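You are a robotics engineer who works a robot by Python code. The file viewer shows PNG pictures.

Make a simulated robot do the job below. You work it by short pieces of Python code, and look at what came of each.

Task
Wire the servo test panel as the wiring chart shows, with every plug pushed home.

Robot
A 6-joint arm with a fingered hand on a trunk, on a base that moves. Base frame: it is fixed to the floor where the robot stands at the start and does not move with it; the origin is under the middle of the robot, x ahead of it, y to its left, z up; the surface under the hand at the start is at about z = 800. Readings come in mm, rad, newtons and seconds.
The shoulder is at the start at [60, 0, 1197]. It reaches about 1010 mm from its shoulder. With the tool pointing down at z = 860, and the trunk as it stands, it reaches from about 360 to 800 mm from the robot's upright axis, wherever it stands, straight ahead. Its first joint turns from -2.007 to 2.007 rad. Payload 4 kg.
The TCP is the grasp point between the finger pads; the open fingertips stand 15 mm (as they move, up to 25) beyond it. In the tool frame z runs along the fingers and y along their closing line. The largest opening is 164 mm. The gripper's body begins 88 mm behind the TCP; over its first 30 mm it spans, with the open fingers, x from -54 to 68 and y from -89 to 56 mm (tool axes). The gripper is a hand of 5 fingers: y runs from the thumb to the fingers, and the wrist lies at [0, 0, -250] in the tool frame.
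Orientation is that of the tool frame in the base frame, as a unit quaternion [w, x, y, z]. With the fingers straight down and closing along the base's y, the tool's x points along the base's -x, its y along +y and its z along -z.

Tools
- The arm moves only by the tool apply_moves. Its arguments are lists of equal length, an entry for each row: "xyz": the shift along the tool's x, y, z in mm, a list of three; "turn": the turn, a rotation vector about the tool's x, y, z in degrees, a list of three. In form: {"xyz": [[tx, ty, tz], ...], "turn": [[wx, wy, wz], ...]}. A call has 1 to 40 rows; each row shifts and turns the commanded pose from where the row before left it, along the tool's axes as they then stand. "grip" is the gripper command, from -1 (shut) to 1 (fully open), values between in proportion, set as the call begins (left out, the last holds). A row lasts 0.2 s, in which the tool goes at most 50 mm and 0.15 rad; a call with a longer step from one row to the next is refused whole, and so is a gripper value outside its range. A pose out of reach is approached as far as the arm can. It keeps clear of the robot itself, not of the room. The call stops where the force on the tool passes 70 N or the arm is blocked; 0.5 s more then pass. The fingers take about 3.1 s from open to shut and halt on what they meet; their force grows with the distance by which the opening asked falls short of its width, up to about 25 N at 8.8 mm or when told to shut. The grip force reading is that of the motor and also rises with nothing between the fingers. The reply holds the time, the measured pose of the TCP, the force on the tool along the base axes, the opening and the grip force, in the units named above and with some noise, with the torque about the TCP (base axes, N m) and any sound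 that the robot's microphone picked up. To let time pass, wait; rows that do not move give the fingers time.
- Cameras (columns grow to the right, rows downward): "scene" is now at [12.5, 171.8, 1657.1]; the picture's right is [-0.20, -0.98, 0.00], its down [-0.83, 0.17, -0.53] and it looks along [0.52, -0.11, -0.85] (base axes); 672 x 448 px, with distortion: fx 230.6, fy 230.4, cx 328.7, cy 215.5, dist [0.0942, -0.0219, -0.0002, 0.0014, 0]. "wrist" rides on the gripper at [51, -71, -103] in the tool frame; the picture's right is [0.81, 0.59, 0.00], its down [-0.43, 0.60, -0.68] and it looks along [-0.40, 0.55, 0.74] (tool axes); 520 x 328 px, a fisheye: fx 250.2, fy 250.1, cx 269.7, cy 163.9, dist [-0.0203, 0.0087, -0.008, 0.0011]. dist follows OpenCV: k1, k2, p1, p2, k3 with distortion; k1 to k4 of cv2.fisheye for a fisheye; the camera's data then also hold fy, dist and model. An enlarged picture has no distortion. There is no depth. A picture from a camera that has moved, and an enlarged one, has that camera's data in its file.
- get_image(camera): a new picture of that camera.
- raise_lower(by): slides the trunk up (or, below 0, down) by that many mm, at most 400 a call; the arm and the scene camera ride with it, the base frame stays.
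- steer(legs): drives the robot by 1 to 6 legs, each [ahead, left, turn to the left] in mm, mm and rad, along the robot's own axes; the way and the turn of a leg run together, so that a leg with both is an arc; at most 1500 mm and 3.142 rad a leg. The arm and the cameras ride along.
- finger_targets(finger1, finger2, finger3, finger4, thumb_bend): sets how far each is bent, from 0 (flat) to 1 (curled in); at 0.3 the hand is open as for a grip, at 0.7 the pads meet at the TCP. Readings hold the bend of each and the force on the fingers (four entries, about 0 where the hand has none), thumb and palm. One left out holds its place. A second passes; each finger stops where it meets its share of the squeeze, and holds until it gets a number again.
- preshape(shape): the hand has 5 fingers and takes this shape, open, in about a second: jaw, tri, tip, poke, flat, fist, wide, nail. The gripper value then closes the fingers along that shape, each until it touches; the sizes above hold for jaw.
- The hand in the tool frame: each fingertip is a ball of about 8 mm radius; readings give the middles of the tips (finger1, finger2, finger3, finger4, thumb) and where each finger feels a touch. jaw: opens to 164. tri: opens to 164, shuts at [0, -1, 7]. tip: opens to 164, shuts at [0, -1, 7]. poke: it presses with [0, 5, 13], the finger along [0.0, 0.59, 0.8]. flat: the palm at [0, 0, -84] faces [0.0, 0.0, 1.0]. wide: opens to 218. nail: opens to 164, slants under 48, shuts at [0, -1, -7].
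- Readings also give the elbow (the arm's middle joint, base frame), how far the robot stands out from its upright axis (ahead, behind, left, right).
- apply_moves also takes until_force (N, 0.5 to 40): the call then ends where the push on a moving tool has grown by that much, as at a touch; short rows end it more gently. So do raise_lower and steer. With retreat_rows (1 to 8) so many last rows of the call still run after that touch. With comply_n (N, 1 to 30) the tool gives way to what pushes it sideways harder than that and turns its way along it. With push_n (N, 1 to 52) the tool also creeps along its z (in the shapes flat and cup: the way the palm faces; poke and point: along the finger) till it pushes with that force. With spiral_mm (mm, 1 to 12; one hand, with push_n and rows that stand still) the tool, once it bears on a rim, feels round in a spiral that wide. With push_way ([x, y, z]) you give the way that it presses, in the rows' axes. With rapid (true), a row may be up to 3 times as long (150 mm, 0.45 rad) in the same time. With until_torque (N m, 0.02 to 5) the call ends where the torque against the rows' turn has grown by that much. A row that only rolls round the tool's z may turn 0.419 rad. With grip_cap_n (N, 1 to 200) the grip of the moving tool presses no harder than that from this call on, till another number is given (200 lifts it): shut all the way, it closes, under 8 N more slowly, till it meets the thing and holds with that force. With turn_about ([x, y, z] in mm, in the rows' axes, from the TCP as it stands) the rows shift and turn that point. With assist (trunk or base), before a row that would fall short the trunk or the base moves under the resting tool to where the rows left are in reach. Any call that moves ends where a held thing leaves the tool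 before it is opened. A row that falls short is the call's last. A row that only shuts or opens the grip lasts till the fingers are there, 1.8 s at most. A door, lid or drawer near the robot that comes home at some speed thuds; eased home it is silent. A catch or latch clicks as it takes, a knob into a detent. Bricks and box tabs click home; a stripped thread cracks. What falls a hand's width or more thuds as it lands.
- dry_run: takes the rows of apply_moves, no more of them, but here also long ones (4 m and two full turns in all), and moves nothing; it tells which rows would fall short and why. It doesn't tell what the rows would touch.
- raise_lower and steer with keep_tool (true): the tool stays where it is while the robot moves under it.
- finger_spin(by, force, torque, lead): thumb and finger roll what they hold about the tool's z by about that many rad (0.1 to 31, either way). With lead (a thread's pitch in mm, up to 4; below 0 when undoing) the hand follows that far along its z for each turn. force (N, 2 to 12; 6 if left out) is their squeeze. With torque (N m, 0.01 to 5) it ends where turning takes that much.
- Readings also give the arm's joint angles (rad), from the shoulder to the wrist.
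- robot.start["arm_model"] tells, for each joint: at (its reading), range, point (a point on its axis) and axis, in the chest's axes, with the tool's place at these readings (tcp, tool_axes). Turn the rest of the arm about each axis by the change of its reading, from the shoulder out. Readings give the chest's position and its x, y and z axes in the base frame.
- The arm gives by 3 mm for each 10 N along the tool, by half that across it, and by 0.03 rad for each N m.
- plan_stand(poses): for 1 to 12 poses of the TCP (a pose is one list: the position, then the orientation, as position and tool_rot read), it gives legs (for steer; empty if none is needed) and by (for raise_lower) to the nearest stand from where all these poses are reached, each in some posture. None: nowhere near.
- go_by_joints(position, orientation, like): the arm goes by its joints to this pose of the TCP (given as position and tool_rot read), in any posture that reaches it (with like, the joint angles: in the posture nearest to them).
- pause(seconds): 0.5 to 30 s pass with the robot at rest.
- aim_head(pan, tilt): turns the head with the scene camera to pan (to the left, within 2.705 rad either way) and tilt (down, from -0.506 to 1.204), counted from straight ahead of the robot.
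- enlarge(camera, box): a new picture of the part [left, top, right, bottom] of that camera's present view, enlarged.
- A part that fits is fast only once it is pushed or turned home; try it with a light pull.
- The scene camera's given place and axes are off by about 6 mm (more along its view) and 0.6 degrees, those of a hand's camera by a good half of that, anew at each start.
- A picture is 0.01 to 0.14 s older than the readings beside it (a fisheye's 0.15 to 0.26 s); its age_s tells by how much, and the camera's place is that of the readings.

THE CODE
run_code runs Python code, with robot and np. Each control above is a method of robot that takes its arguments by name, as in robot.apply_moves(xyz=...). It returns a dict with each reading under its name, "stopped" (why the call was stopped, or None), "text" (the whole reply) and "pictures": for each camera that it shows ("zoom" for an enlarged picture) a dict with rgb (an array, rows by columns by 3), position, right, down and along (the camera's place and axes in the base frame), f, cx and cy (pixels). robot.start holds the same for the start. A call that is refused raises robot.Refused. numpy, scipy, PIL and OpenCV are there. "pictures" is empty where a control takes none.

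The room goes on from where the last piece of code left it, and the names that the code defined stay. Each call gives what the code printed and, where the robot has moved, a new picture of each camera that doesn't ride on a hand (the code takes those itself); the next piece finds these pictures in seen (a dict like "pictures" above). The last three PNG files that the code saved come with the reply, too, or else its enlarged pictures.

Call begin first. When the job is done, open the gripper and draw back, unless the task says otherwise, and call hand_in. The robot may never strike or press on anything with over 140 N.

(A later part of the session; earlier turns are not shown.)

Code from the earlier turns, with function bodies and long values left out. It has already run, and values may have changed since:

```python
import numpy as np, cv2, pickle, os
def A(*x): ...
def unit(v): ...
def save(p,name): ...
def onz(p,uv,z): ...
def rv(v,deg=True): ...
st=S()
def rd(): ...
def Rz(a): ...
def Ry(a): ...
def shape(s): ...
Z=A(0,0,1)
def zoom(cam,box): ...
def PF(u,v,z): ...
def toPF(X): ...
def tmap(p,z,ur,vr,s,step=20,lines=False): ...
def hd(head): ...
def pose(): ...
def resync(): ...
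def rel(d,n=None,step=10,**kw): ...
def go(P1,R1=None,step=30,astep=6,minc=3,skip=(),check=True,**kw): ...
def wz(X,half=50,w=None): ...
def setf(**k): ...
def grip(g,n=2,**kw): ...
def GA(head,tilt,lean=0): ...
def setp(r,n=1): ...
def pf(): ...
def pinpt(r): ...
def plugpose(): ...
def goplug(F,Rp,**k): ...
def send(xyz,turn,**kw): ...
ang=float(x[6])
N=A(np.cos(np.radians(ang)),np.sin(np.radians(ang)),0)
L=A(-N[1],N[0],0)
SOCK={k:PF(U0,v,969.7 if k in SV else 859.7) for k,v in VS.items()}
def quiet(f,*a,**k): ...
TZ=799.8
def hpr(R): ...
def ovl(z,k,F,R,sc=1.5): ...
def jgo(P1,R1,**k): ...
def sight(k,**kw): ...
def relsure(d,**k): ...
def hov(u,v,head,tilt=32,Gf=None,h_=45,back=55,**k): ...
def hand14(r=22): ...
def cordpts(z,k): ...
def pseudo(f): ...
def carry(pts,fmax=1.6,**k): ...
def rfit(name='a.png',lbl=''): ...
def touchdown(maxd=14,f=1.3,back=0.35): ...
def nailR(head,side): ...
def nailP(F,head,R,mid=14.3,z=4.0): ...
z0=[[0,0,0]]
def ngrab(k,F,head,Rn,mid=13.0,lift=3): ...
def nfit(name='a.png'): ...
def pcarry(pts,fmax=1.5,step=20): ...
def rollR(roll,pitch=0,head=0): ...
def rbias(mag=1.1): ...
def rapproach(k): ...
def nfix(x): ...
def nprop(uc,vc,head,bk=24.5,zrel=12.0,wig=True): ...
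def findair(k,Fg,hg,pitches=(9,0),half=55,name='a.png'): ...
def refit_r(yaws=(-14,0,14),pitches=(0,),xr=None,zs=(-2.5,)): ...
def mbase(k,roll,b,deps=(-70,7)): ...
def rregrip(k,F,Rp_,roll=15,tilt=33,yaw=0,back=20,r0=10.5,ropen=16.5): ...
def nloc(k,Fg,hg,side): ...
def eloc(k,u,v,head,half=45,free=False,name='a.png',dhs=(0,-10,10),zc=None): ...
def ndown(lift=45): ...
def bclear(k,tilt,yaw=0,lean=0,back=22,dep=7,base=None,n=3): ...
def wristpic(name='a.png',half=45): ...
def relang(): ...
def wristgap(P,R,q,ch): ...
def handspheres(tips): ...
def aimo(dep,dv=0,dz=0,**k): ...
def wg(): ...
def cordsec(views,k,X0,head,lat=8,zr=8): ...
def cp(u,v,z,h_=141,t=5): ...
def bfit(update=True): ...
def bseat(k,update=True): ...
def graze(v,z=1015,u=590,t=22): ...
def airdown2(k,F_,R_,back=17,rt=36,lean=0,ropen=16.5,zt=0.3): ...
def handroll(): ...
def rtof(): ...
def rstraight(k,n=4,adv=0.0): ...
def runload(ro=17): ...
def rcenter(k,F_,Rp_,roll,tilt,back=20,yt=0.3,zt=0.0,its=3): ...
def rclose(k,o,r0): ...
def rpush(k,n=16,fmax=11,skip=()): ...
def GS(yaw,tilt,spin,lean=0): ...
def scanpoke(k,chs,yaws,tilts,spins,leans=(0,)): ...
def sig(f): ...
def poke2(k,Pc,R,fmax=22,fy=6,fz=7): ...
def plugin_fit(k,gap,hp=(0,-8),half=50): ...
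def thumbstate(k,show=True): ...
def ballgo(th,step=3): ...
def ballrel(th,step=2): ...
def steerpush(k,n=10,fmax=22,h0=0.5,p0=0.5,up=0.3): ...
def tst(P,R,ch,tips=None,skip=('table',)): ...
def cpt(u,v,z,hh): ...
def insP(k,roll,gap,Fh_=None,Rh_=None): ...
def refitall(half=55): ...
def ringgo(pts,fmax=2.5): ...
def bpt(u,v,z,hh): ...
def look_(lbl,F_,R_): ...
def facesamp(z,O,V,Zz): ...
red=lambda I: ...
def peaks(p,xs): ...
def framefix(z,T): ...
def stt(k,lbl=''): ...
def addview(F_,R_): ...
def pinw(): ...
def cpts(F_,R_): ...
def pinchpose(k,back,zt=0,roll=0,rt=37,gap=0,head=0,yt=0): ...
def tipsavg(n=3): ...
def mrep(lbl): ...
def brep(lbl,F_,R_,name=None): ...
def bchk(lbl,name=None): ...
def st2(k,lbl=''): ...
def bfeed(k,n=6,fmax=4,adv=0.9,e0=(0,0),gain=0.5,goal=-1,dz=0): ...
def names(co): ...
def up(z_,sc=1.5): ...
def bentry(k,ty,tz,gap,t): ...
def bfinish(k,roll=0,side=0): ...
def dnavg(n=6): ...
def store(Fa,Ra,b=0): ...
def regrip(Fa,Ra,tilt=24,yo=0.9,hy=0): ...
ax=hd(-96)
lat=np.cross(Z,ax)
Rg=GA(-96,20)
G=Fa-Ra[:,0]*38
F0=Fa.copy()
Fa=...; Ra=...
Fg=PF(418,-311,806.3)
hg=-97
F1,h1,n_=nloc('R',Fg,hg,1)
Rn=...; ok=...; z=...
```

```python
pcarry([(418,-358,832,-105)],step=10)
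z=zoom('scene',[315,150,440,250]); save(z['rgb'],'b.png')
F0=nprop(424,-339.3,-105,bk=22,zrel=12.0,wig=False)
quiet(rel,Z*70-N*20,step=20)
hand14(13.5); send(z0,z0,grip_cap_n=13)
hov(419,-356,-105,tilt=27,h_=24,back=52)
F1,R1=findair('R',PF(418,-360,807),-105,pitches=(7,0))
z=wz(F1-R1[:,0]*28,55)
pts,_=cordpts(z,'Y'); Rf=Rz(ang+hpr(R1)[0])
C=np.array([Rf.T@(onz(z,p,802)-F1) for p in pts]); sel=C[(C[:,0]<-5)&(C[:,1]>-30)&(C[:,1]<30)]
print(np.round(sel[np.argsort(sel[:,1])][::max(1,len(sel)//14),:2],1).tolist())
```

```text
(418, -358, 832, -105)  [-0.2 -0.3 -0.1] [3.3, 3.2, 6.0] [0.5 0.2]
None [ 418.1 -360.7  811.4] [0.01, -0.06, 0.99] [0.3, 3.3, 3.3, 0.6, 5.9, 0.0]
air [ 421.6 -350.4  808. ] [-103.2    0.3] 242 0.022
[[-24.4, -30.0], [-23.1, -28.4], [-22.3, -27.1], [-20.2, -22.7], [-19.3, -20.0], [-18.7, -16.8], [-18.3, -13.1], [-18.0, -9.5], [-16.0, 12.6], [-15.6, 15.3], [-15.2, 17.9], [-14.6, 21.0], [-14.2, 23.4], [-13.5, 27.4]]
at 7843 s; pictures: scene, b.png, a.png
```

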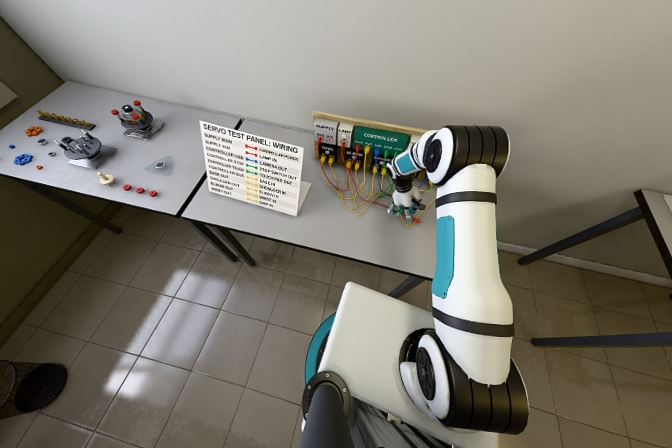

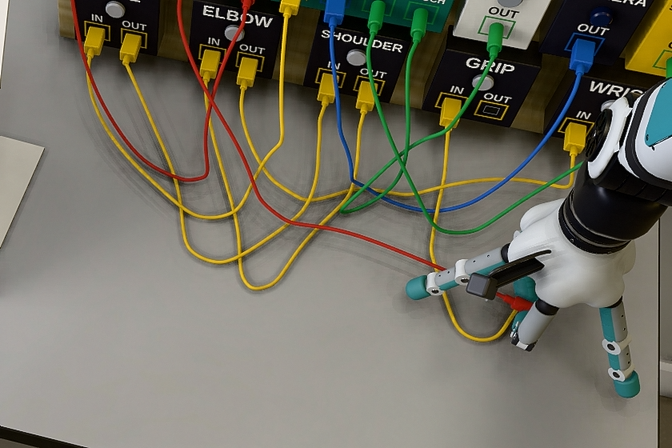

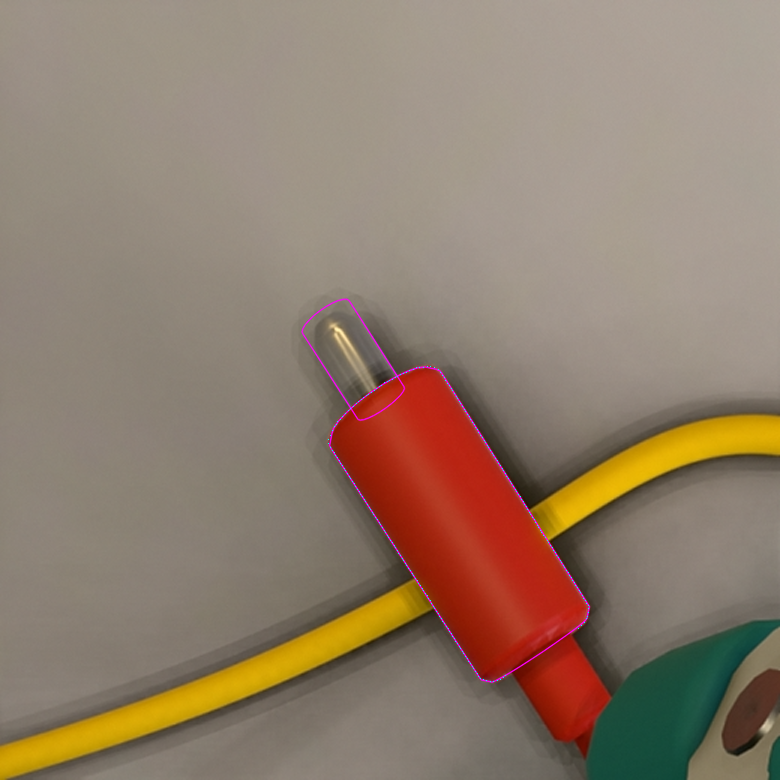

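```python
def cordbk(F_,R_,z):
    pts,_=cordpts(z,'Y'); Rf=Rz(ang+hpr(R_)[0])
    C=np.array([Rf.T@(onz(z,p,802)-F_) for p in pts]); sel=C[(C[:,0]<-5)&(C[:,0]>-32)&(np.abs(C[:,1])<19)]
    if len(sel)<6: return np.nan
    pp=np.polyfit(sel[:,1],sel[:,0],1); return -pp[1]
e=hpr(R1); ax=hd(e[0]); lat=np.cross(Z,ax); Rg=GA(e[0],27)
G=F1-ax*37.5; G[2]=TZ+11.0
quiet(go,G+Z*16-Rg@pinpt(10),Rg,step=8,check=False)
Fa,Ra=brep('hover',F1,R1); d=st.rel
quiet(rel,lat*(d[1]-0.5)+ax*(d[0]-37.5)-Z*13,step=3,until_force=1.5)
setp(11.2)
print(touchdown(7,0.8,0.7),pf())
Fa,Ra=brep('down',Fa,Ra); print('bk',cordbk(Fa,Ra,st.z))
for i in range(9):
    d=st.rel
    quiet(rel,ax*1.5+lat*np.clip((d[1]-0.6)*0.4,-0.6,0.6),n=2,filt=0)
    Fa,Ra=brep(i,Fa,Ra,'a.png'); bk=cordbk(Fa,Ra,st.z); print('   bk %.1f'%bk)
    if bk>22.8 or np.linalg.norm(st.o[12:])>1.5 or st.rel[0]<31: break
```

```text
hover [ 421.5 -350.5  808.4] [-103.7   -0.6] 247 rel [ 37.2  -0.3 -19. ] h27.2 D 26.7 [ 13.2  -3.8   6.8 -13.5  -4.6   6.8] c [nan nan nan] [nan nan nan] F [-0.1  0.2 -0.1] (0.0, 0.1)
[np.float64(10.3), np.float64(11.9)] (0.1, 0.1)
down [ 421.7 -350.5  808. ] [-102.4   -0. ] 193 rel [37.9  0.2 -3.4] h11.6 D 24.4 [ 12.3  -3.8   7.4 -12.   -4.    5.7] c [nan nan nan] [nan nan nan] F [0.2 0.2 0.2] (0.0, 0.1)
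bk 17.76281627240978
0 [ 421.2 -347.7  808.8] [-104.    -1.7] 233 rel [33.5  1.5 -3.6] h11.6 D 24.4 [ 12.3  -3.8   7.4 -12.   -4.    5.7] c [nan nan nan] [nan nan nan] F [-0.1 -0.1  0.1] (0.1, 0.1)
   bk 14.3
1 [ 420.8 -349.   808.1] [-105.     0.1] 232 rel [34.1 -0.5 -3.4] h11.8 D 24.4 [ 12.3  -3.8   7.4 -12.   -4.    5.7] c [nan nan nan] [nan nan nan] F [ 0.  -0.2 -0. ] (0.2, 0.0)
   bk 14.8
2 [ 420.2 -350.4  807.8] [-104.8    0.7] 230 rel [32.8  0.5 -2.5] h10.9 D 24.4 [ 12.3  -3.8   7.4 -12.   -4.    5.7] c [nan nan nan] [nan nan nan] F [ 0.  -0.2 -0.2] (0.0, 0.2)
   bk 15.3
3 [ 419.9 -351.8  807.7] [-104.6    1. ] 232 rel [33.3  0.8 -2.7] h11.2 D 24.4 [ 12.3  -3.8   7.4 -12.   -4.    5.7] c [nan nan nan] [nan nan nan] F [-0.   0.2  0.3] (0.2, 0.1)
   bk 16.2
4 [ 419.6 -353.2  807.3] [-104.7    2.2] 232 rel [32.6  0.4 -2.7] h11.5 D 24.4 [ 12.3  -3.8   7.4 -12.   -4.    5.7] c [nan nan nan] [nan nan nan] F [-0.3  0.2  0. ] (0.2, 0.0)
   bk 16.8
5 [ 419.2 -354.6  806.8] [-104.7    3.3] 232 rel [32.   0.6 -2.7] h11.5 D 24.4 [ 12.3  -3.8   7.4 -12.   -4.    5.7] c [nan nan nan] [nan nan nan] F [-0.3  0.3  0.3] (0.1, 0.1)
   bk 17.4
6 [ 418.7 -356.   805.9] [-105.1    5.2] 234 rel [32.8  1.4 -2.7] h11.8 D 24.4 [ 12.3  -3.8   7.4 -12.   -4.    5.7] c [nan nan nan] [nan nan nan] F [ 0.1  0.1 -0. ] (0.1, 0.0)
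   bk 18.4
7 [ 418.6 -357.4  805.3] [-105.3    6.4] 242 rel [33.4  0.3 -2.7] h11.9 D 24.4 [ 12.3  -3.8   7.4 -12.   -4.    5.7] c [nan nan nan] [nan nan nan] F [ 0.   0.2 -0.2] (0.1, 0.0)
   bk 19.2
8 [ 418.6 -358.8  804.6] [-104.5    8.2] 242 rel [34.   1.4 -1.9] h11.4 D 24.4 [ 12.3  -3.8   7.4 -12.   -4.    5.7] c [nan nan nan] [nan nan nan] F [-0.2 -0.1  0.1] (0.1, 0.0)
   bk 19.9
at 7868 s; pictures: scene, a.png
```

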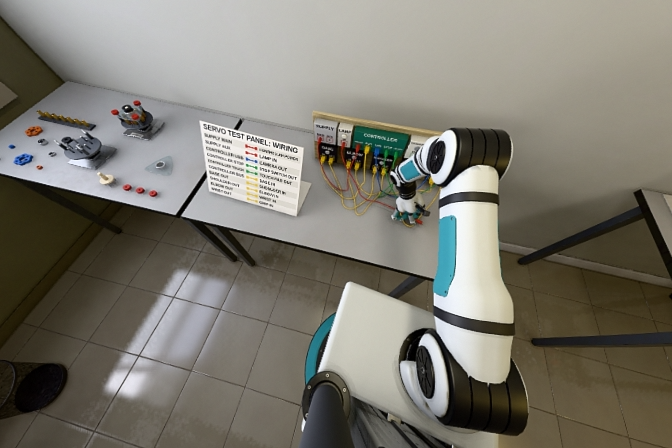

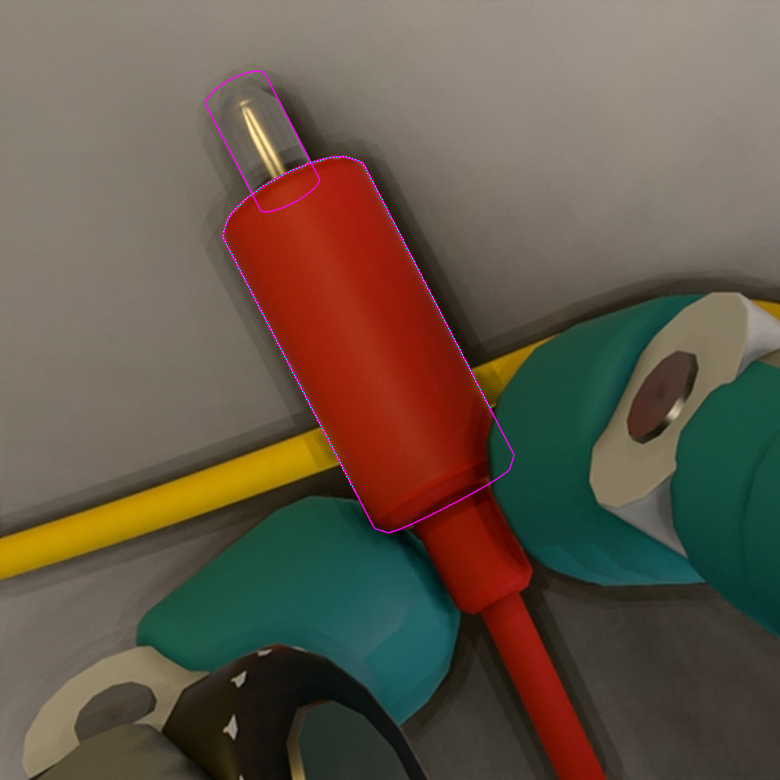

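```python
quiet(rel,ax*1.3,n=2,filt=0); Fa,Ra=brep('fw',Fa,Ra)
quiet(rel,-ax*1.4-Z*0.3+lat*0.2,n=2,filt=0); Fa,Ra=brep('bk',Fa,Ra); print(cordbk(Fa,Ra,st.z))
if hpr(Ra)[1]>6:
    setp(8.7)
    Fa,Ra=brep('r8.7',Fa,Ra,'b.png')
    relsure(Z*5,step=2)
    Fa,Ra=brep('lift',Fa+Z*5,Ra,'a.png'); store(Fa,Ra); dnavg()
```

```text
fw [ 418.3 -360.1  804.4] [-104.3    8. ] 241 rel [33.5  0.3 -2.1] h11.3 D 24.4 [ 12.3  -3.8   7.4 -12.   -4.    5.7] c [nan nan nan] [nan nan nan] F [0.2 0.1 0.1] (0.1, 0.1)
bk [ 419.  -359.   804.2] [-103.8    7.5] 237 rel [33.5  0.9 -2.7] h11.4 D 24.4 [ 12.3  -3.8   7.4 -12.   -4.    5.7] c [nan nan nan] [nan nan nan] F [-0.2  0.1  0. ] (0.1, 0.0)
21.287848113789263
r8.7 [ 418.  -358.8  805.2] [-106.4    5.4] 237 rel [33.7  0.  -2.1] h10.7 D 19.7 [  8.5  -3.3   6.2 -11.1  -3.1   7.9] c [-32.8  -4.3   3. ] [-33.4   2.5   2.5] F [-0.1  0.1 -0. ] (2.2, 2.2)
lift [ 418.2 -358.6  809.7] [-106.4    6.2] 232 rel [34.3 -0.1 -1.9] h15.5 D 19.7 [  8.5  -3.3   6.2 -11.1  -3.1   7.9] c [-33.4  -4.7   2.5] [-33.9   2.7   2.3] F [-0.1 -0.1 -0. ] (2.2, 2.2)
dn [-0.   -1.41] yaw -3.1 rt 33.2 (2.1, 2.2)
at 7879 s; pictures: scene, b.png, a.png
```

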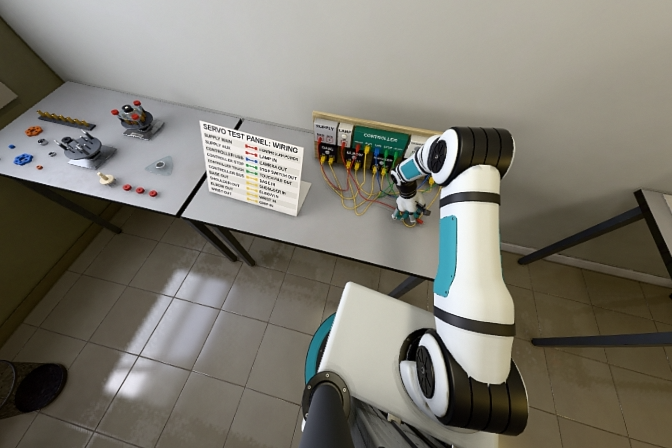

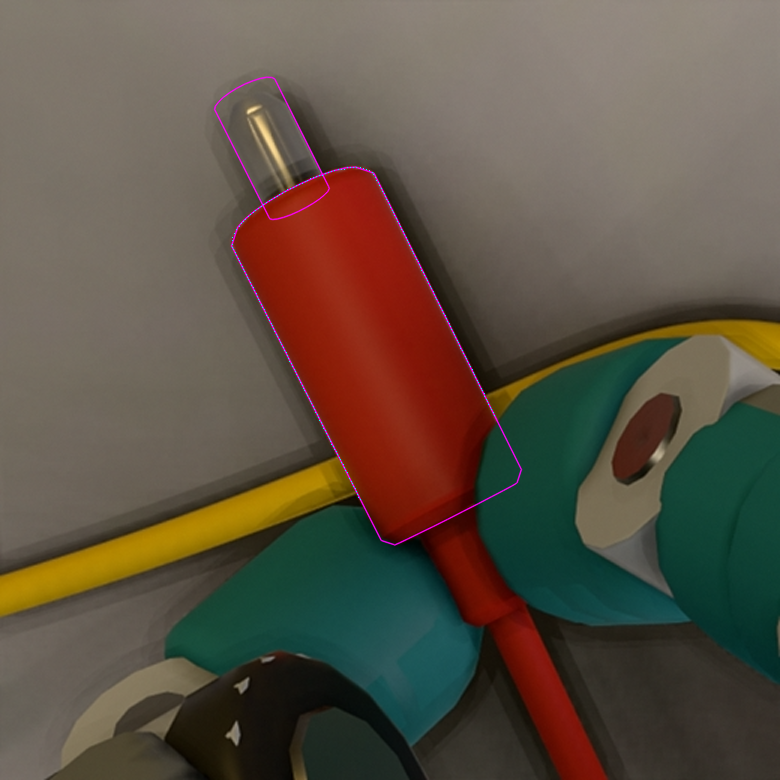

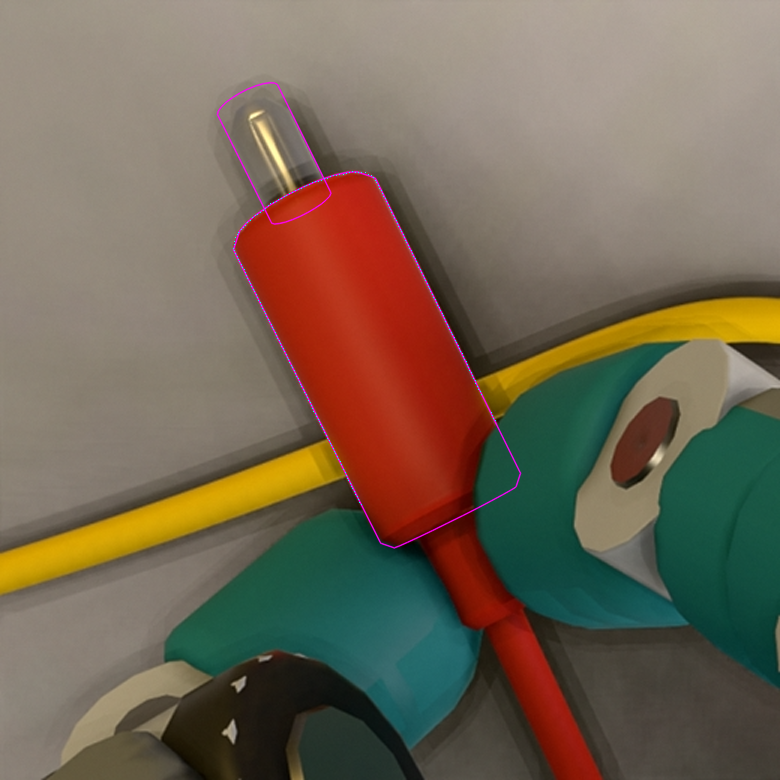

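```python
for rl in (6,12,18):
    print(rl,[tst(*insP('AUX',rl,g),st.r['chest position']) for g in (-10,0,15,60)])
ok=carry([(412,-350,835,-104,4),(390,-290,890,-90,0)]); Fa,Ra=bchk('1')
if ok: ok=carry([(378,-200,940,-60,0),(395,-100,975,-25,0)]); Fa,Ra=bchk('2')
if ok: ok=carry([(450,0,988,0,0)]); Fa,Ra=bchk('3','a.png'); dnavg(4)
z=zoom('scene',[290,130,410,250]); save(z['rgb'],'b.png')
```

```text
6 [(0.81, [-0.5, 0.5, -2.2], (5.0, 'plugMAIN', 'f4l1')), (0.85, [-0.5, 0.4, -2.2], (7.0, 'plugMAIN', 'f4l1')), (0.91, [-0.6, 0.4, -2.1], (17.6, 'plugMAIN', 'f4l1')), (1.05, [-0.7, 0.4, -1.9], (16.3, 'chart', 'palm'))]
12 [(0.74, [-0.4, 0.3, -2.3], (7.7, 'plugMAIN', 'f4l1')), (0.78, [-0.4, 0.3, -2.2], (9.4, 'plugMAIN', 'f4l1')), (0.86, [-0.5, 0.3, -2.1], (19.2, 'plugMAIN', 'f4l1')), (1.07, [-0.7, 0.2, -1.9], (19.7, 'chart', 'f3l0'))]
18 [(0.55, [-0.1, 0.2, -2.4], (6.2, 'plugLAMP', 'f1l1')), (0.6, [-0.2, 0.2, -2.4], (10.0, 'plugLAMP', 'f1l1')), (0.68, [-0.2, 0.2, -2.3], (20.8, 'plugMAIN', 'f4l2')), (1.02, [-0.6, 0.1, -1.9], (19.6, 'chart', 'f3l0'))]
(412, -350, 835, -104, 4) F [-0.1  0.1 -0. ] (2.2, 2.1)
(390, -290, 890, -90, 0) F [-0.2 -0.3  0.1] (2.2, 2.1)
1 [ 390.  -290.3  889.7] [-90.7  -1.3] 242 rel [34.2  0.4 -1.9] h91.0 D 19.7 [  8.5  -3.3   6.2 -11.1  -3.1   7.9] c [-33.2  -4.9   3. ] [-32.9   2.4   3. ] F [-0.1  0.1  0.1] (2.2, 2.1)
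(378, -200, 940, -60, 0) F [ 0.1 -0.4 -0.3] (2.0, 2.1)
(395, -100, 975, -25, 0) F [ 0.1  0.1 -0.2] (2.1, 2.1)
2 [ 394.5 -100.8  977.2] [-26.2  -2.4] 241 rel [33.8  1.3 -2.9] h178.9 D 19.5 [  8.5  -3.3   6.2 -10.9  -4.    7.8] c [-32.5  -5.9   1.8] [-34.2   2.1   3.6] F [ 0.2  0.2 -0. ] (2.0, 2.1)
(450, 0, 988, 0, 0) F [-0.4 -0.  -0. ] (2.1, 2.1)
3 [449.8  -0.4 988.9] [ 0.6 -0.4] 224 rel [34.3  1.8 -1.9] h190.9 D 19.5 [  8.5  -3.3   6.2 -10.9  -4.    7.8] c [-33.6  -5.7   1.4] [-34.6   1.2   2.1] F [-0.1 -0.1 -0.2] (2.1, 2.0)
dn [ 0.34 -0.69] yaw -4.3 rt 29.2 (2.1, 2.0)
at 7896 s; pictures: scene, a.png, b.png
```

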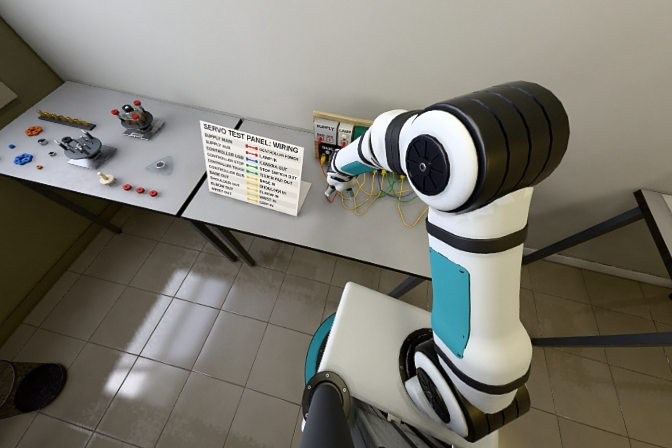

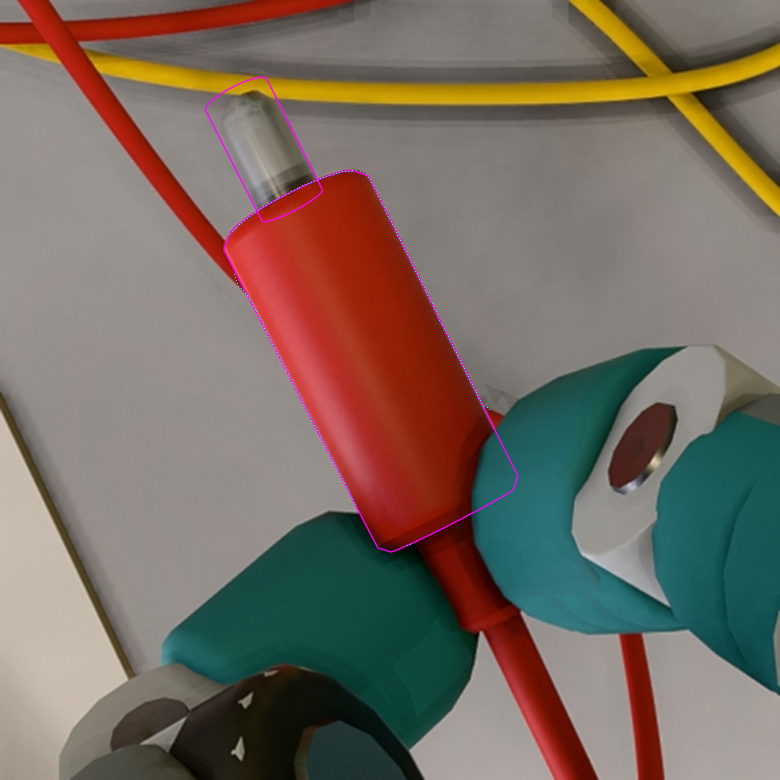

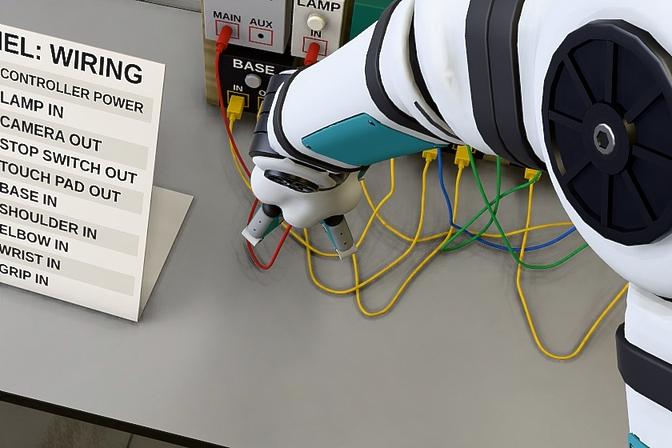

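```python
k='AUX'
quiet(goplug,PF(520,60,982),rollR(8),step=15,astep=3)
quiet(goplug,SOCK[k]-N*65+Z*2,rollR(12),step=12,astep=3); rd()
Fa,Ra=bchk('front','a.png'); dnavg(4); Fa,Ra=bchk('again'); dnavg(2)
print([tst(*insP('AUX',0,g),st.r['chest position']) for g in (-10,-5,0,15)])
```

```text
front [560.3 103.1 971.2] [1.  0.8] 215 rel [35.   0.6 -1.6] h173.4 D 19.4 [  8.5  -3.3   6.2 -10.8  -3.4   7.6] c [-33.7  -5.    0.8] [-34.5   1.9   2.6] F [ 0.2 -0.2 -0. ] (2.0, 2.1)
dn [ 0.44 -0.28] yaw -3.3 rt 30.1 (2.1, 2.1)
again [560.2 103.1 971.2] [1.2 1.1] 215 rel [34.9  0.4 -1.4] h173.4 D 19.4 [  8.5  -3.3   6.2 -10.8  -3.4   7.6] c [-34.1  -4.7   0.8] [-34.3   1.7   2.5] F [0.1 0.3 0. ] (2.1, 2.1)
dn [ 0.53 -1.16] yaw -3.2 rt 30.5 (2.1, 2.0)
[(0.59, [-0.2, 0.4, -2.4], (7.8, 'plugMAIN', 'f4l1')), (0.6, [-0.2, 0.4, -2.4], (7.9, 'plugMAIN', 'f4l1')), (0.62, [-0.2, 0.4, -2.4], (9.3, 'plugMAIN', 'f4l1')), (0.67, [-0.3, 0.3, -2.3], (18.9, 'plugMAIN', 'f4l1'))]
at 7905 s; pictures: scene, a.png
```

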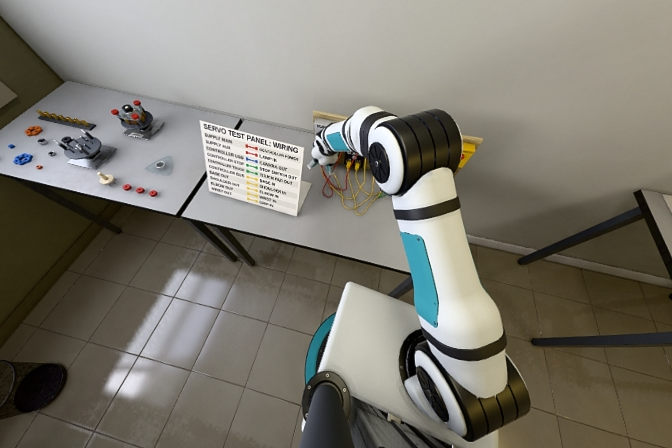

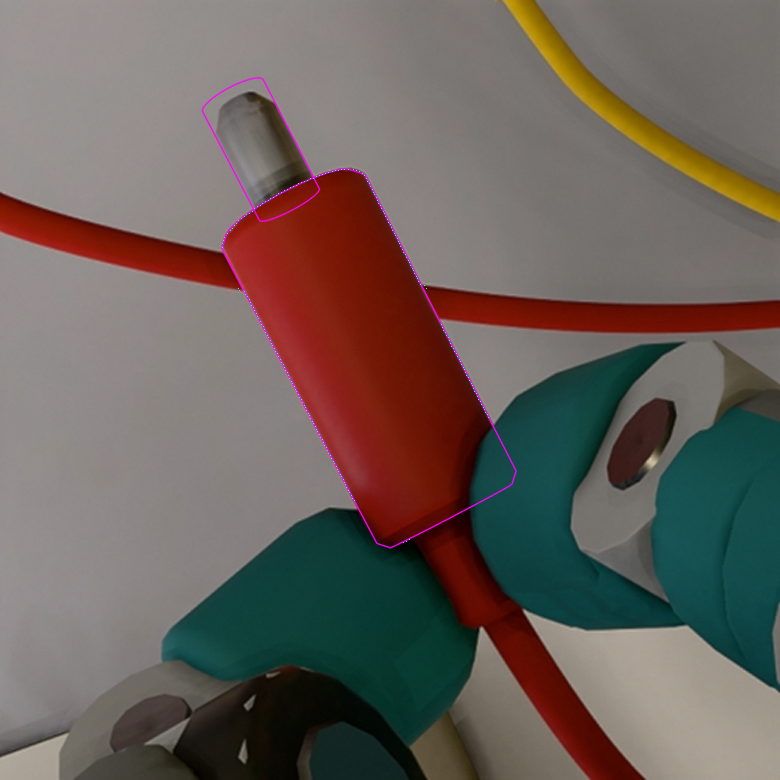

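```python
rfit(None); st.sk=None; sight(k)
rapproach(k)
st.Tl=st.T.copy(); st.snd=False
gap,t,e,f=st2(k,'pre'); gap,t,e,f=st2(k,'pre'); print(rbias())
```

```text
plug [560.3 103.2 971. ] [1.  0.8] rel [34.2  0.9 -1.6] n 209 (2.1, 2.0) x 8.5 -10.8
no sight
sight [ 0.17 -0.13  0.  ] rms 0.00 AUX
 plug [589.  102.1 970. ] [ 0.2 -0.2] rel [34.2  0.8 -1.4] n 235 (2.1, 2.1) x 8.5 -10.8
sight [ 0.65 -1.22 -0.45] rms 0.00 AUX
 plug [605.  102.8 968.9] [ 0.2 -0.3] rel [34.2  0.8 -1.4] n 234 (2.1, 2.1) x 8.5 -10.8
bias 0.61 -0.89 gap 12.6 [-3.1  0.4 -0.6] [-0.6 -0.6] [-0.4  0.1  0.1] (2.1, 2.1)
pre gap 12.5 [-3.   0.2 -1.6] [-0.6 -0.6] [34.2  0.9 -1.6] 234 [ 0.2  0.  -0.5] (2.1, 2.2) x 8.5 -10.8 dn -0.4  
pre gap 12.4 [-2.9  0.2 -1.6] [-0.6 -0.7] [34.2  0.9 -1.6] 234 [ 0.  -0.2 -0. ] (2.1, 2.1) x 8.5 -10.8 dn -0.5  
(np.float64(0.5981081281243109), np.float64(-0.9007600391325967))
at 7911 s; pictures: scene, a.png
```

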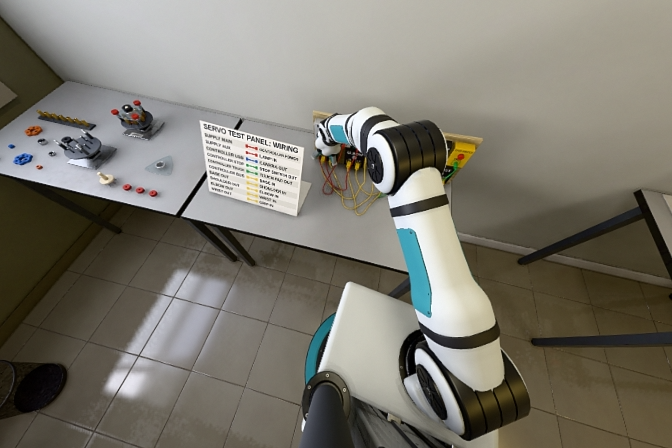

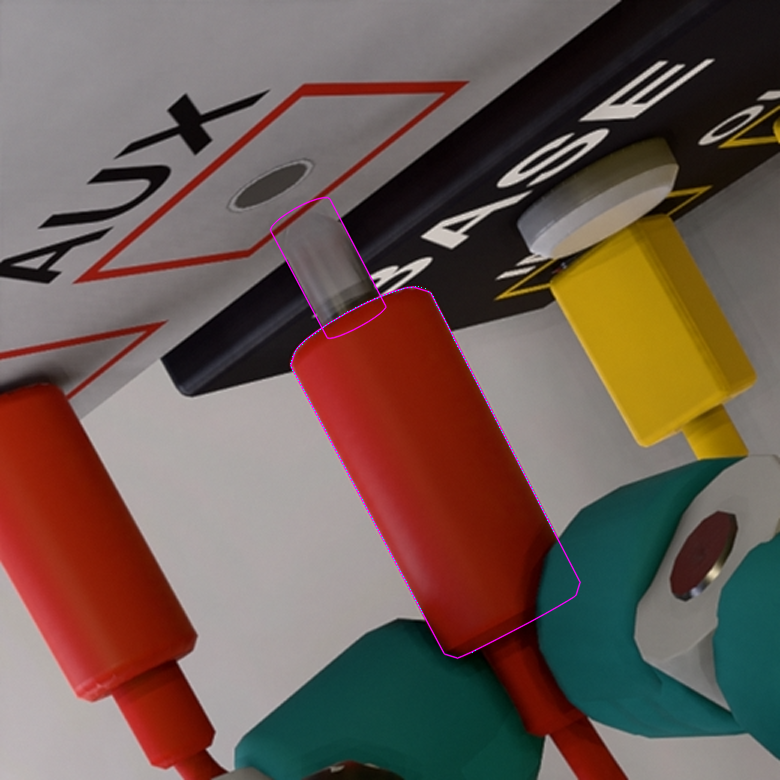

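```python
bentry(k,0.25,-0.2,gap,t)
```

```text
trim gap 12.7 [-3.2  0.6  0.4] [-0.6 -0.6] [34.2  0.9 -1.6] 234 [ 0.  -0.2  0.1] (2.1, 2.1) x 8.5 -10.8 dn -0.5  
0 gap 12.3 [-2.8  0.4  0. ] [-0.5 -0.5] [34.2  0.9 -1.5] 235 [0.1 0.1 0. ] (2.1, 2.1) x 8.5 -10.8 dn -0.4 (no frame) 
1 gap 11.3 [-1.8  0.3 -0.1] [-0.5 -0.5] [34.2  0.9 -1.5] 235 [ 0.4 -0.  -0.4] (2.0, 2.1) x 8.5 -10.8 dn 0.3 (no frame) 
2 gap 10.3 [-0.8  0.2 -0.1] [-0.5 -0.6] [34.2  0.9 -1.5] 235 [-0.3  0.1  0. ] (2.0, 2.1) x 8.5 -10.8 dn -0.2 (no frame) 
3 gap 9.5 [0.  1.3 0.5] [ 0.7 -1.7] [34.   0.9 -1.7] 232 [-0.7  0.2 -0.2] (2.2, 2.4) x 8.5 -10.8 dn -0.1 (no frame) 
4 gap 8.7 [ 0.8  0.9 -0.4] [ 0.8 -1.1] [33.8  1.  -1.8] 231 [-0.9  0.  -0.4] (2.2, 2.3) x 8.5 -10.8 dn 0.1 (no frame) 
5 gap 8.2 [1.3 1.  0.1] [ 0.7 -2. ] [33.3  1.1 -1.9] 228 [-1.6 -0.1 -0.1] (2.2, 2.5) x 8.5 -10.8 dn 0.5 (no frame)
at 7919 s; pictures: scene, a.png
```

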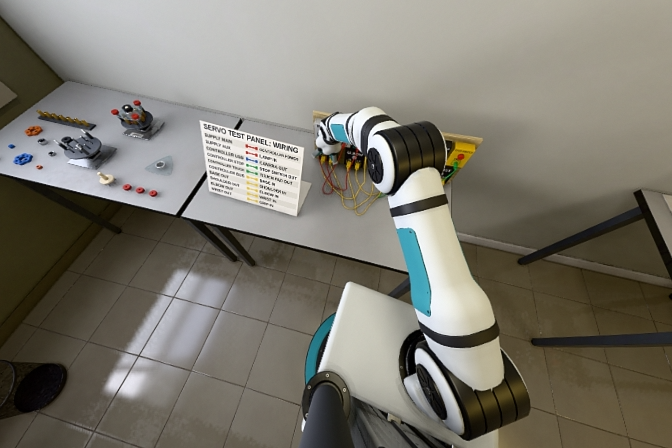

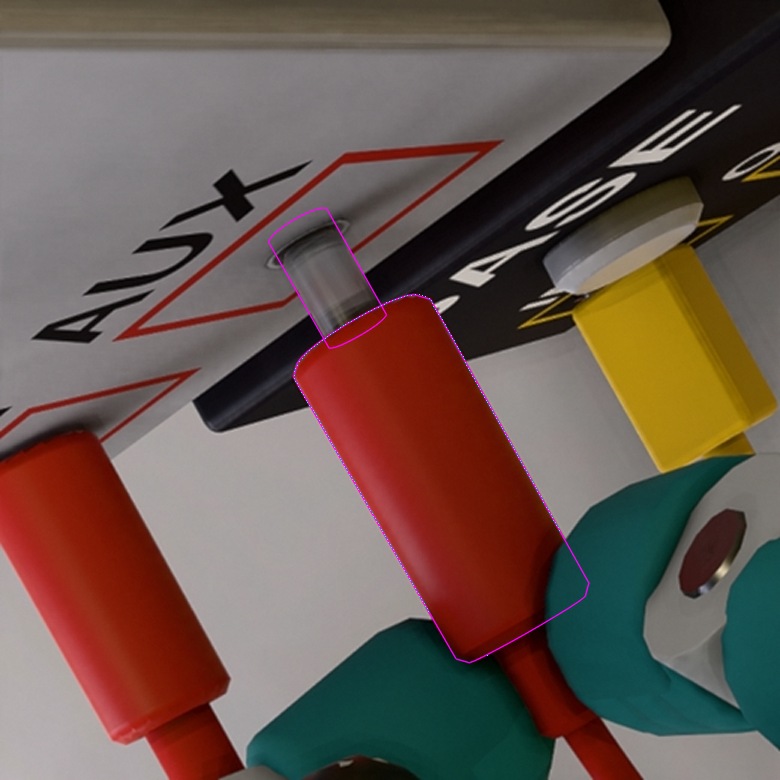

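```python
bfeed(k,n=12,fmax=7.0,adv=1.0,e0=(0,0),gain=0.5)
```

```text
0 gap 7.4 [ 2.1  0.7 -0.8] [0.1 0.3] [33.1  1.1 -1.8] 230 [-1.2  0.1  0.1] (2.4, 2.4) x 8.5 -10.8 dn 0.2 (no frame) 
1 gap 6.9 [ 2.6  0.9 -0.1] [ 0.1 -1. ] [33.7  0.9 -0.3] 227 [-2.8 -0.  -0.2] (2.4, 2.7) x 8.9 -11.1 dn -1.0 (no frame) 
2 gap 6.8 [2.7 0.6 0. ] [-0.4 -0.9] [32.8  1.  -0.5] 226 [-3.6 -0.1  0.2] (2.9, 3.1) x 8.9 -11.1 dn -0.8 (no frame) 
3 gap 6.1 [3.4 0.6 0.1] [-0.4 -0.8] [33.5  0.9 -1.6] 224 [-4.  -0.4 -0.1] (3.0, 3.4) x 7.8 -11.0 dn 0.1 (no frame) 
4 gap 5.4 [ 4.1  1.3 -0.1] [ 0.8 -0.1] [33.2  0.9 -1.6] 223 [-4.6  0.   0.4] (3.1, 3.6) x 7.8 -11.0 dn -0.1 (no frame) 
5 gap 4.7 [ 4.8  1.4 -0.6] [0.4 0.4] [32.9  1.  -1.7] 222 [-4.4  0.3  0.2] (3.3, 3.7) x 7.8 -11.0 dn -0.0 (no frame) 
6 gap 3.7 [ 5.8  1.6 -0.7] [0.4 0.3] [33.   1.  -1.8] 217 [-4.6  0.2  0.1] (3.2, 3.7) x 7.8 -11.0 dn 0.5 (no frame) 
7 gap 3.1 [ 6.4  1.5 -0.2] [-0.1 -0.7] [32.9  1.3 -2.2] 221 [-5.4 -0.4  0.2] (3.5, 4.0) x 8.0 -11.0 dn 0.6 (no frame) 
8 gap 2.5 [ 7.   1.2 -0.4] [-0.4 -0.1] [33.6  1.3 -1.6] 219 [-5.8 -0.3  0.3] (3.6, 4.2) x 7.8 -10.7 dn -0.5 (no frame) 
9 gap 3.1 [ 6.4  0.5 -0.4] [2.9 0.6] [27.4  2.6 -1.6] 191 [-4.7  1.2 -0.6] (0.9, 4.5) x 13.9 -8.6 dn 0.1 (no frame) 
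slip
at 7930 s; pictures: scene, a.png
```

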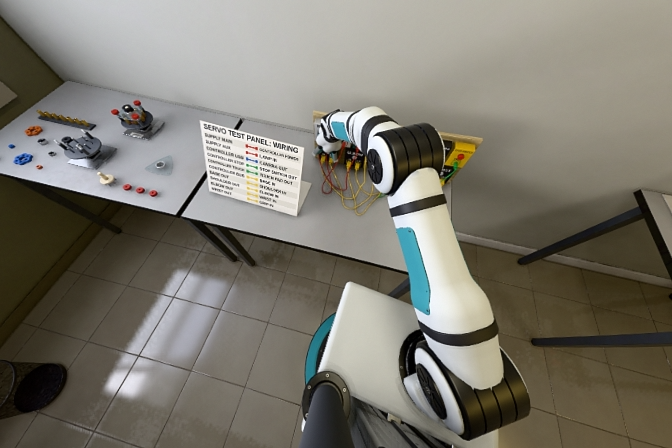

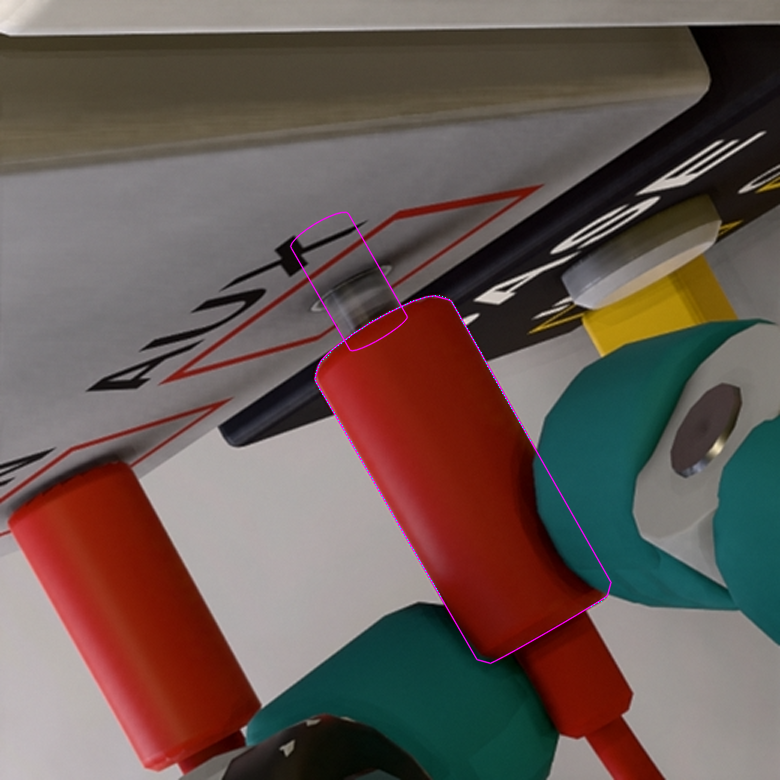

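```python
print(pseudo(peaks)); print(pseudo(facesamp))
for du in (-2,0,2,4):
    try:
        T_,sz,I=framefix(st.z,st.T+N*du); print(du,np.round(toPF(T_-st.T),1),np.round(sz,2))
    except Exception as ex: print(du,ex)
print(np.round(toPF(st.Tl-st.T),1), np.round(toPF(plugpose()[0]-st.T),1))
V,Zz=np.meshgrid(np.arange(22,-22,-0.1),np.arange(22,-22,-0.1))
save(np.hstack([np.clip(facesamp(st.z,st.T+N*du,V,Zz),0,255).astype(np.uint8) for du in (0,2)]),'a.png')
```

```text
np .clip|self p 0.5 p .max|self ()0 np .median|self p ()1 + * - 0 None ()3 =>w len p ()1 2 // =>m
  xs None m binary_s w None m binary_s @ w None m binary_s .sum|self ()0 / xs, m None binary_s w, m None binary_s @ w, m None binary_s .sum|self ()0 / tup2 ret 
  O, V (Ellipsis, None) [] L * + Zz (Ellipsis, None) [] Z * + =>X
  proj z, X ()2 .astype|self np .float32 ()1 =>uv
  cv2 .remap|self z 'rgb' [] uv (Ellipsis, 0) [] uv (Ellipsis, 1) [] cv2 .INTER_LINEAR 0 ('borderValue',) ()5 .astype|self np .float32 ()1 ret 
code697:21: RuntimeWarning: invalid value encountered in scalar divide
  return (xs[:m]@w[:m]/w[:m].sum(), xs[m:]@w[m:]/w[m:].sum())
-2 [nan nan nan] [nan nan]
0 [nan nan nan] [nan nan]
2 [nan nan nan] [nan nan]
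4 [nan nan nan] [nan nan]
[ 0.7 -0.2  0.5] [-2.4 -0.2  0.2]
at 7930 s; pictures: a.png
```

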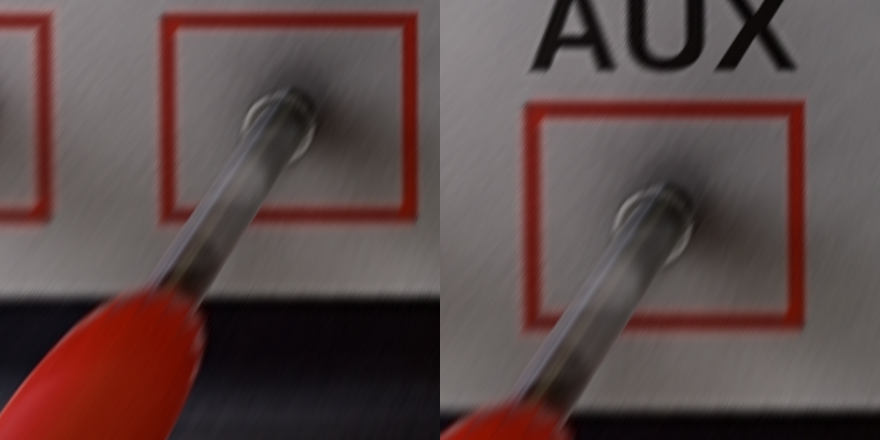

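```python
def framefix(z,T):
    V,Zz=np.meshgrid(np.arange(17,-17,-0.1),np.arange(14.5,-14.5,-0.1))
    def pk(p,xs):
        m=len(p)//2; o=[]
        for pp_,xx in ((p[:m],xs[:m]),(p[m:],xs[m:])):
            w=np.clip(pp_-0.5*(pp_.max()+np.median(pp_)),0,None); j=pp_.argmax(); w[np.abs(xx-xx[j])>1.8]=0
            o.append((xx@w/w.sum(),pp_.max()-np.median(pp_)))
        return o
    def meas_(T):
        I=facesamp(z,T,V,Zz); r_=I[...,0]-0.5*(I[...,1]+I[...,2])
        (a,qa),(b,qb)=pk(r_[(Zz[:,0]>0)&(Zz[:,0]<7)].mean(0),V[0])
        (c,qc),(d,qd)=pk(r_[:,(V[0]<-5.5)&(V[0]>-10.5)].mean(1),Zz[:,0])
        return a,b,c,d,min(qa,qb,qc,qd),I
    best=None
    for du in (0,0.7,-0.7,1.4,-1.4,2.1):
        a,b,c,d,q,I=meas_(T+N*du)
        if q>25 and abs(a-b-26.45)<2.5 and abs(c-d-21.3)<2.5: best=T+N*du; break
    if best is None: return T*np.nan,(0,0),I
    T=best
    for it in range(2):
        a,b,c,d,q,I=meas_(T)
        Pm=T+L*(a+b)/2+Z*(c+d)/2; T=z['position']+(Pm-z['position'])/((a-b)/26.45)
    return T,(a-b,c-d),I
st.Tl=st.T+N*2
gap,t,e,f=st2(k,'now')
for i in range(9):
    c=L*np.clip(np.radians(e[0])*38*0.5+0.12*f[1],-0.8,0.8)+Z*np.clip(-np.radians(e[1])*38*0.3,-0.4,0.4)
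    quiet(relsure,-N*0.9+c,n=2,filt=0)
    gap,t,e,f=st2(k,i); print('      ',st.r['fingertips'][0],st.r['fingertips'][3])
    if f[0]>-1.2 or gap>5.2: break
save(ovl(st.z,'R',*plugpose()),'a.png')
```

```text
now gap 4.4 [ 5.1  0.7 -0.4] [2.9 0.5] [27.5  2.8 -1.9] 192 [-5.1  0.8 -0.4] (0.7, 4.6) x 13.9 -8.6 dn 0.0  
0 gap 4.4 [ 5.1  0.6 -0.3] [2.8 0.3] [28.4  2.4 -1.9] 195 [-3.9  0.8 -0.3] (1.0, 4.1) x 13.9 -9.2 dn -0.2  
       [13.9, -7.4, 8.6] [-9.2, -0.7, 5.5]
1 gap 4.4 [ 5.1  0.7 -0.4] [2.2 0.1] [28.4  2.2 -1.7] 196 [-3.   0.2 -0.4] (1.1, 3.4) x 14.4 -9.2 dn 0.5  
       [14.4, -8.5, 8.8] [-9.2, -0.7, 5.5]
2 gap 4.5 [ 5.   1.  -0.8] [2.3 2.2] [28.   1.8 -1.2] 196 [-2.1 -0.1 -0.3] (1.2, 3.0) x 14.4 -9.0 dn 0.2  
       [14.4, -8.5, 8.8] [-9.0, -2.1, 5.9]
3 gap 4.4 [ 5.1  0.8 -0.7] [0.5 1.2] [28.3  2.  -1.4] 196 [-2.4  0.  -0. ] (1.3, 2.9) x 14.4 -9.0 dn 0.0  
       [14.4, -8.5, 8.8] [-9.0, -2.1, 5.9]
4 gap 4.4 [ 5.1  0.9 -0.9] [-1.3  0.2] [27.7  1.9 -1.8] 203 [-1.1 -0.3 -0.4] (0.7, 1.8) x 13.8 -10.4 dn 0.1  
       [13.8, -9.4, 9.5] [-10.4, -3.4, 7.1]
at 7936 s; pictures: scene, a.png
```

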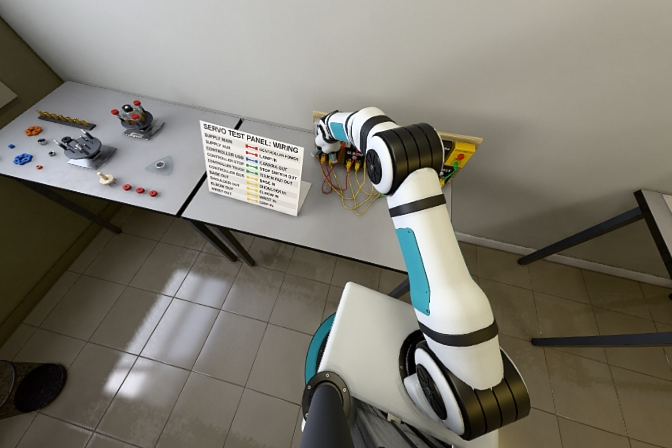

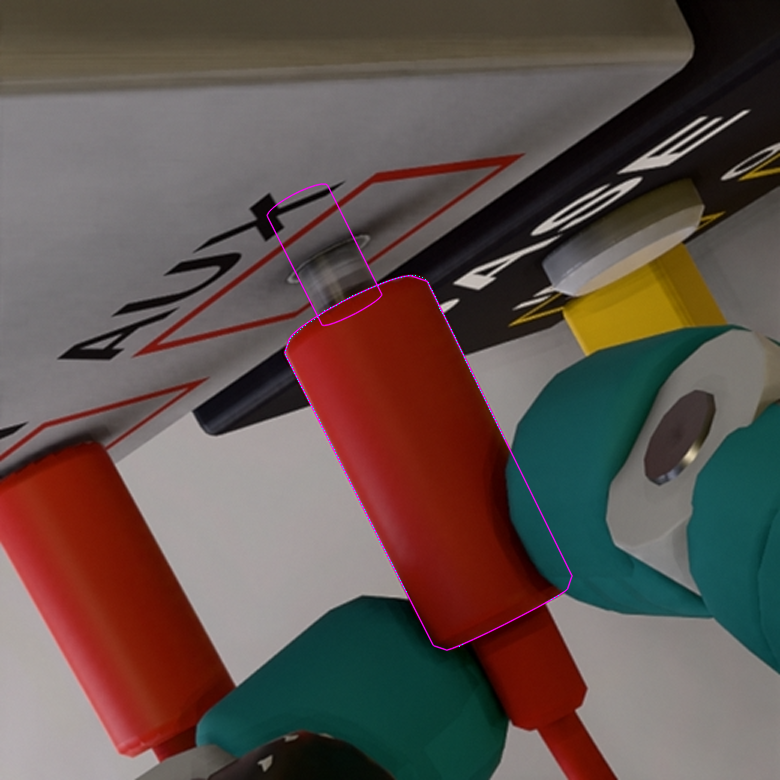

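```python
setf(f1=16.5,f4=12.0)
gap,t,e,f=st2(k,'open'); print(st.r['fingertips'][0],st.r['fingertips'][3])
gap,t,e,f=st2(k,'open')
save(ovl(st.z,'R',*plugpose()),'a.png')
```

```text
open gap 4.4 [ 5.1  0.9 -0.8] [-0.8 -1.2] [29.7  2.1 -2.5] 243 [-0.8  0.1  0. ] (0.0, 0.2) x 16.3 -11.9 dn nan  
[16.3, -4.7, 7.1] [-11.9, -4.3, 7.7]
open gap 4.4 [ 5.1  1.  -1. ] [-0.7 -1.1] [29.6  2.  -2.3] 244 [-0.4  0.2  0.4] (0.1, 0.2) x 16.3 -11.9 dn nan
at 7938 s; pictures: scene, a.png
```

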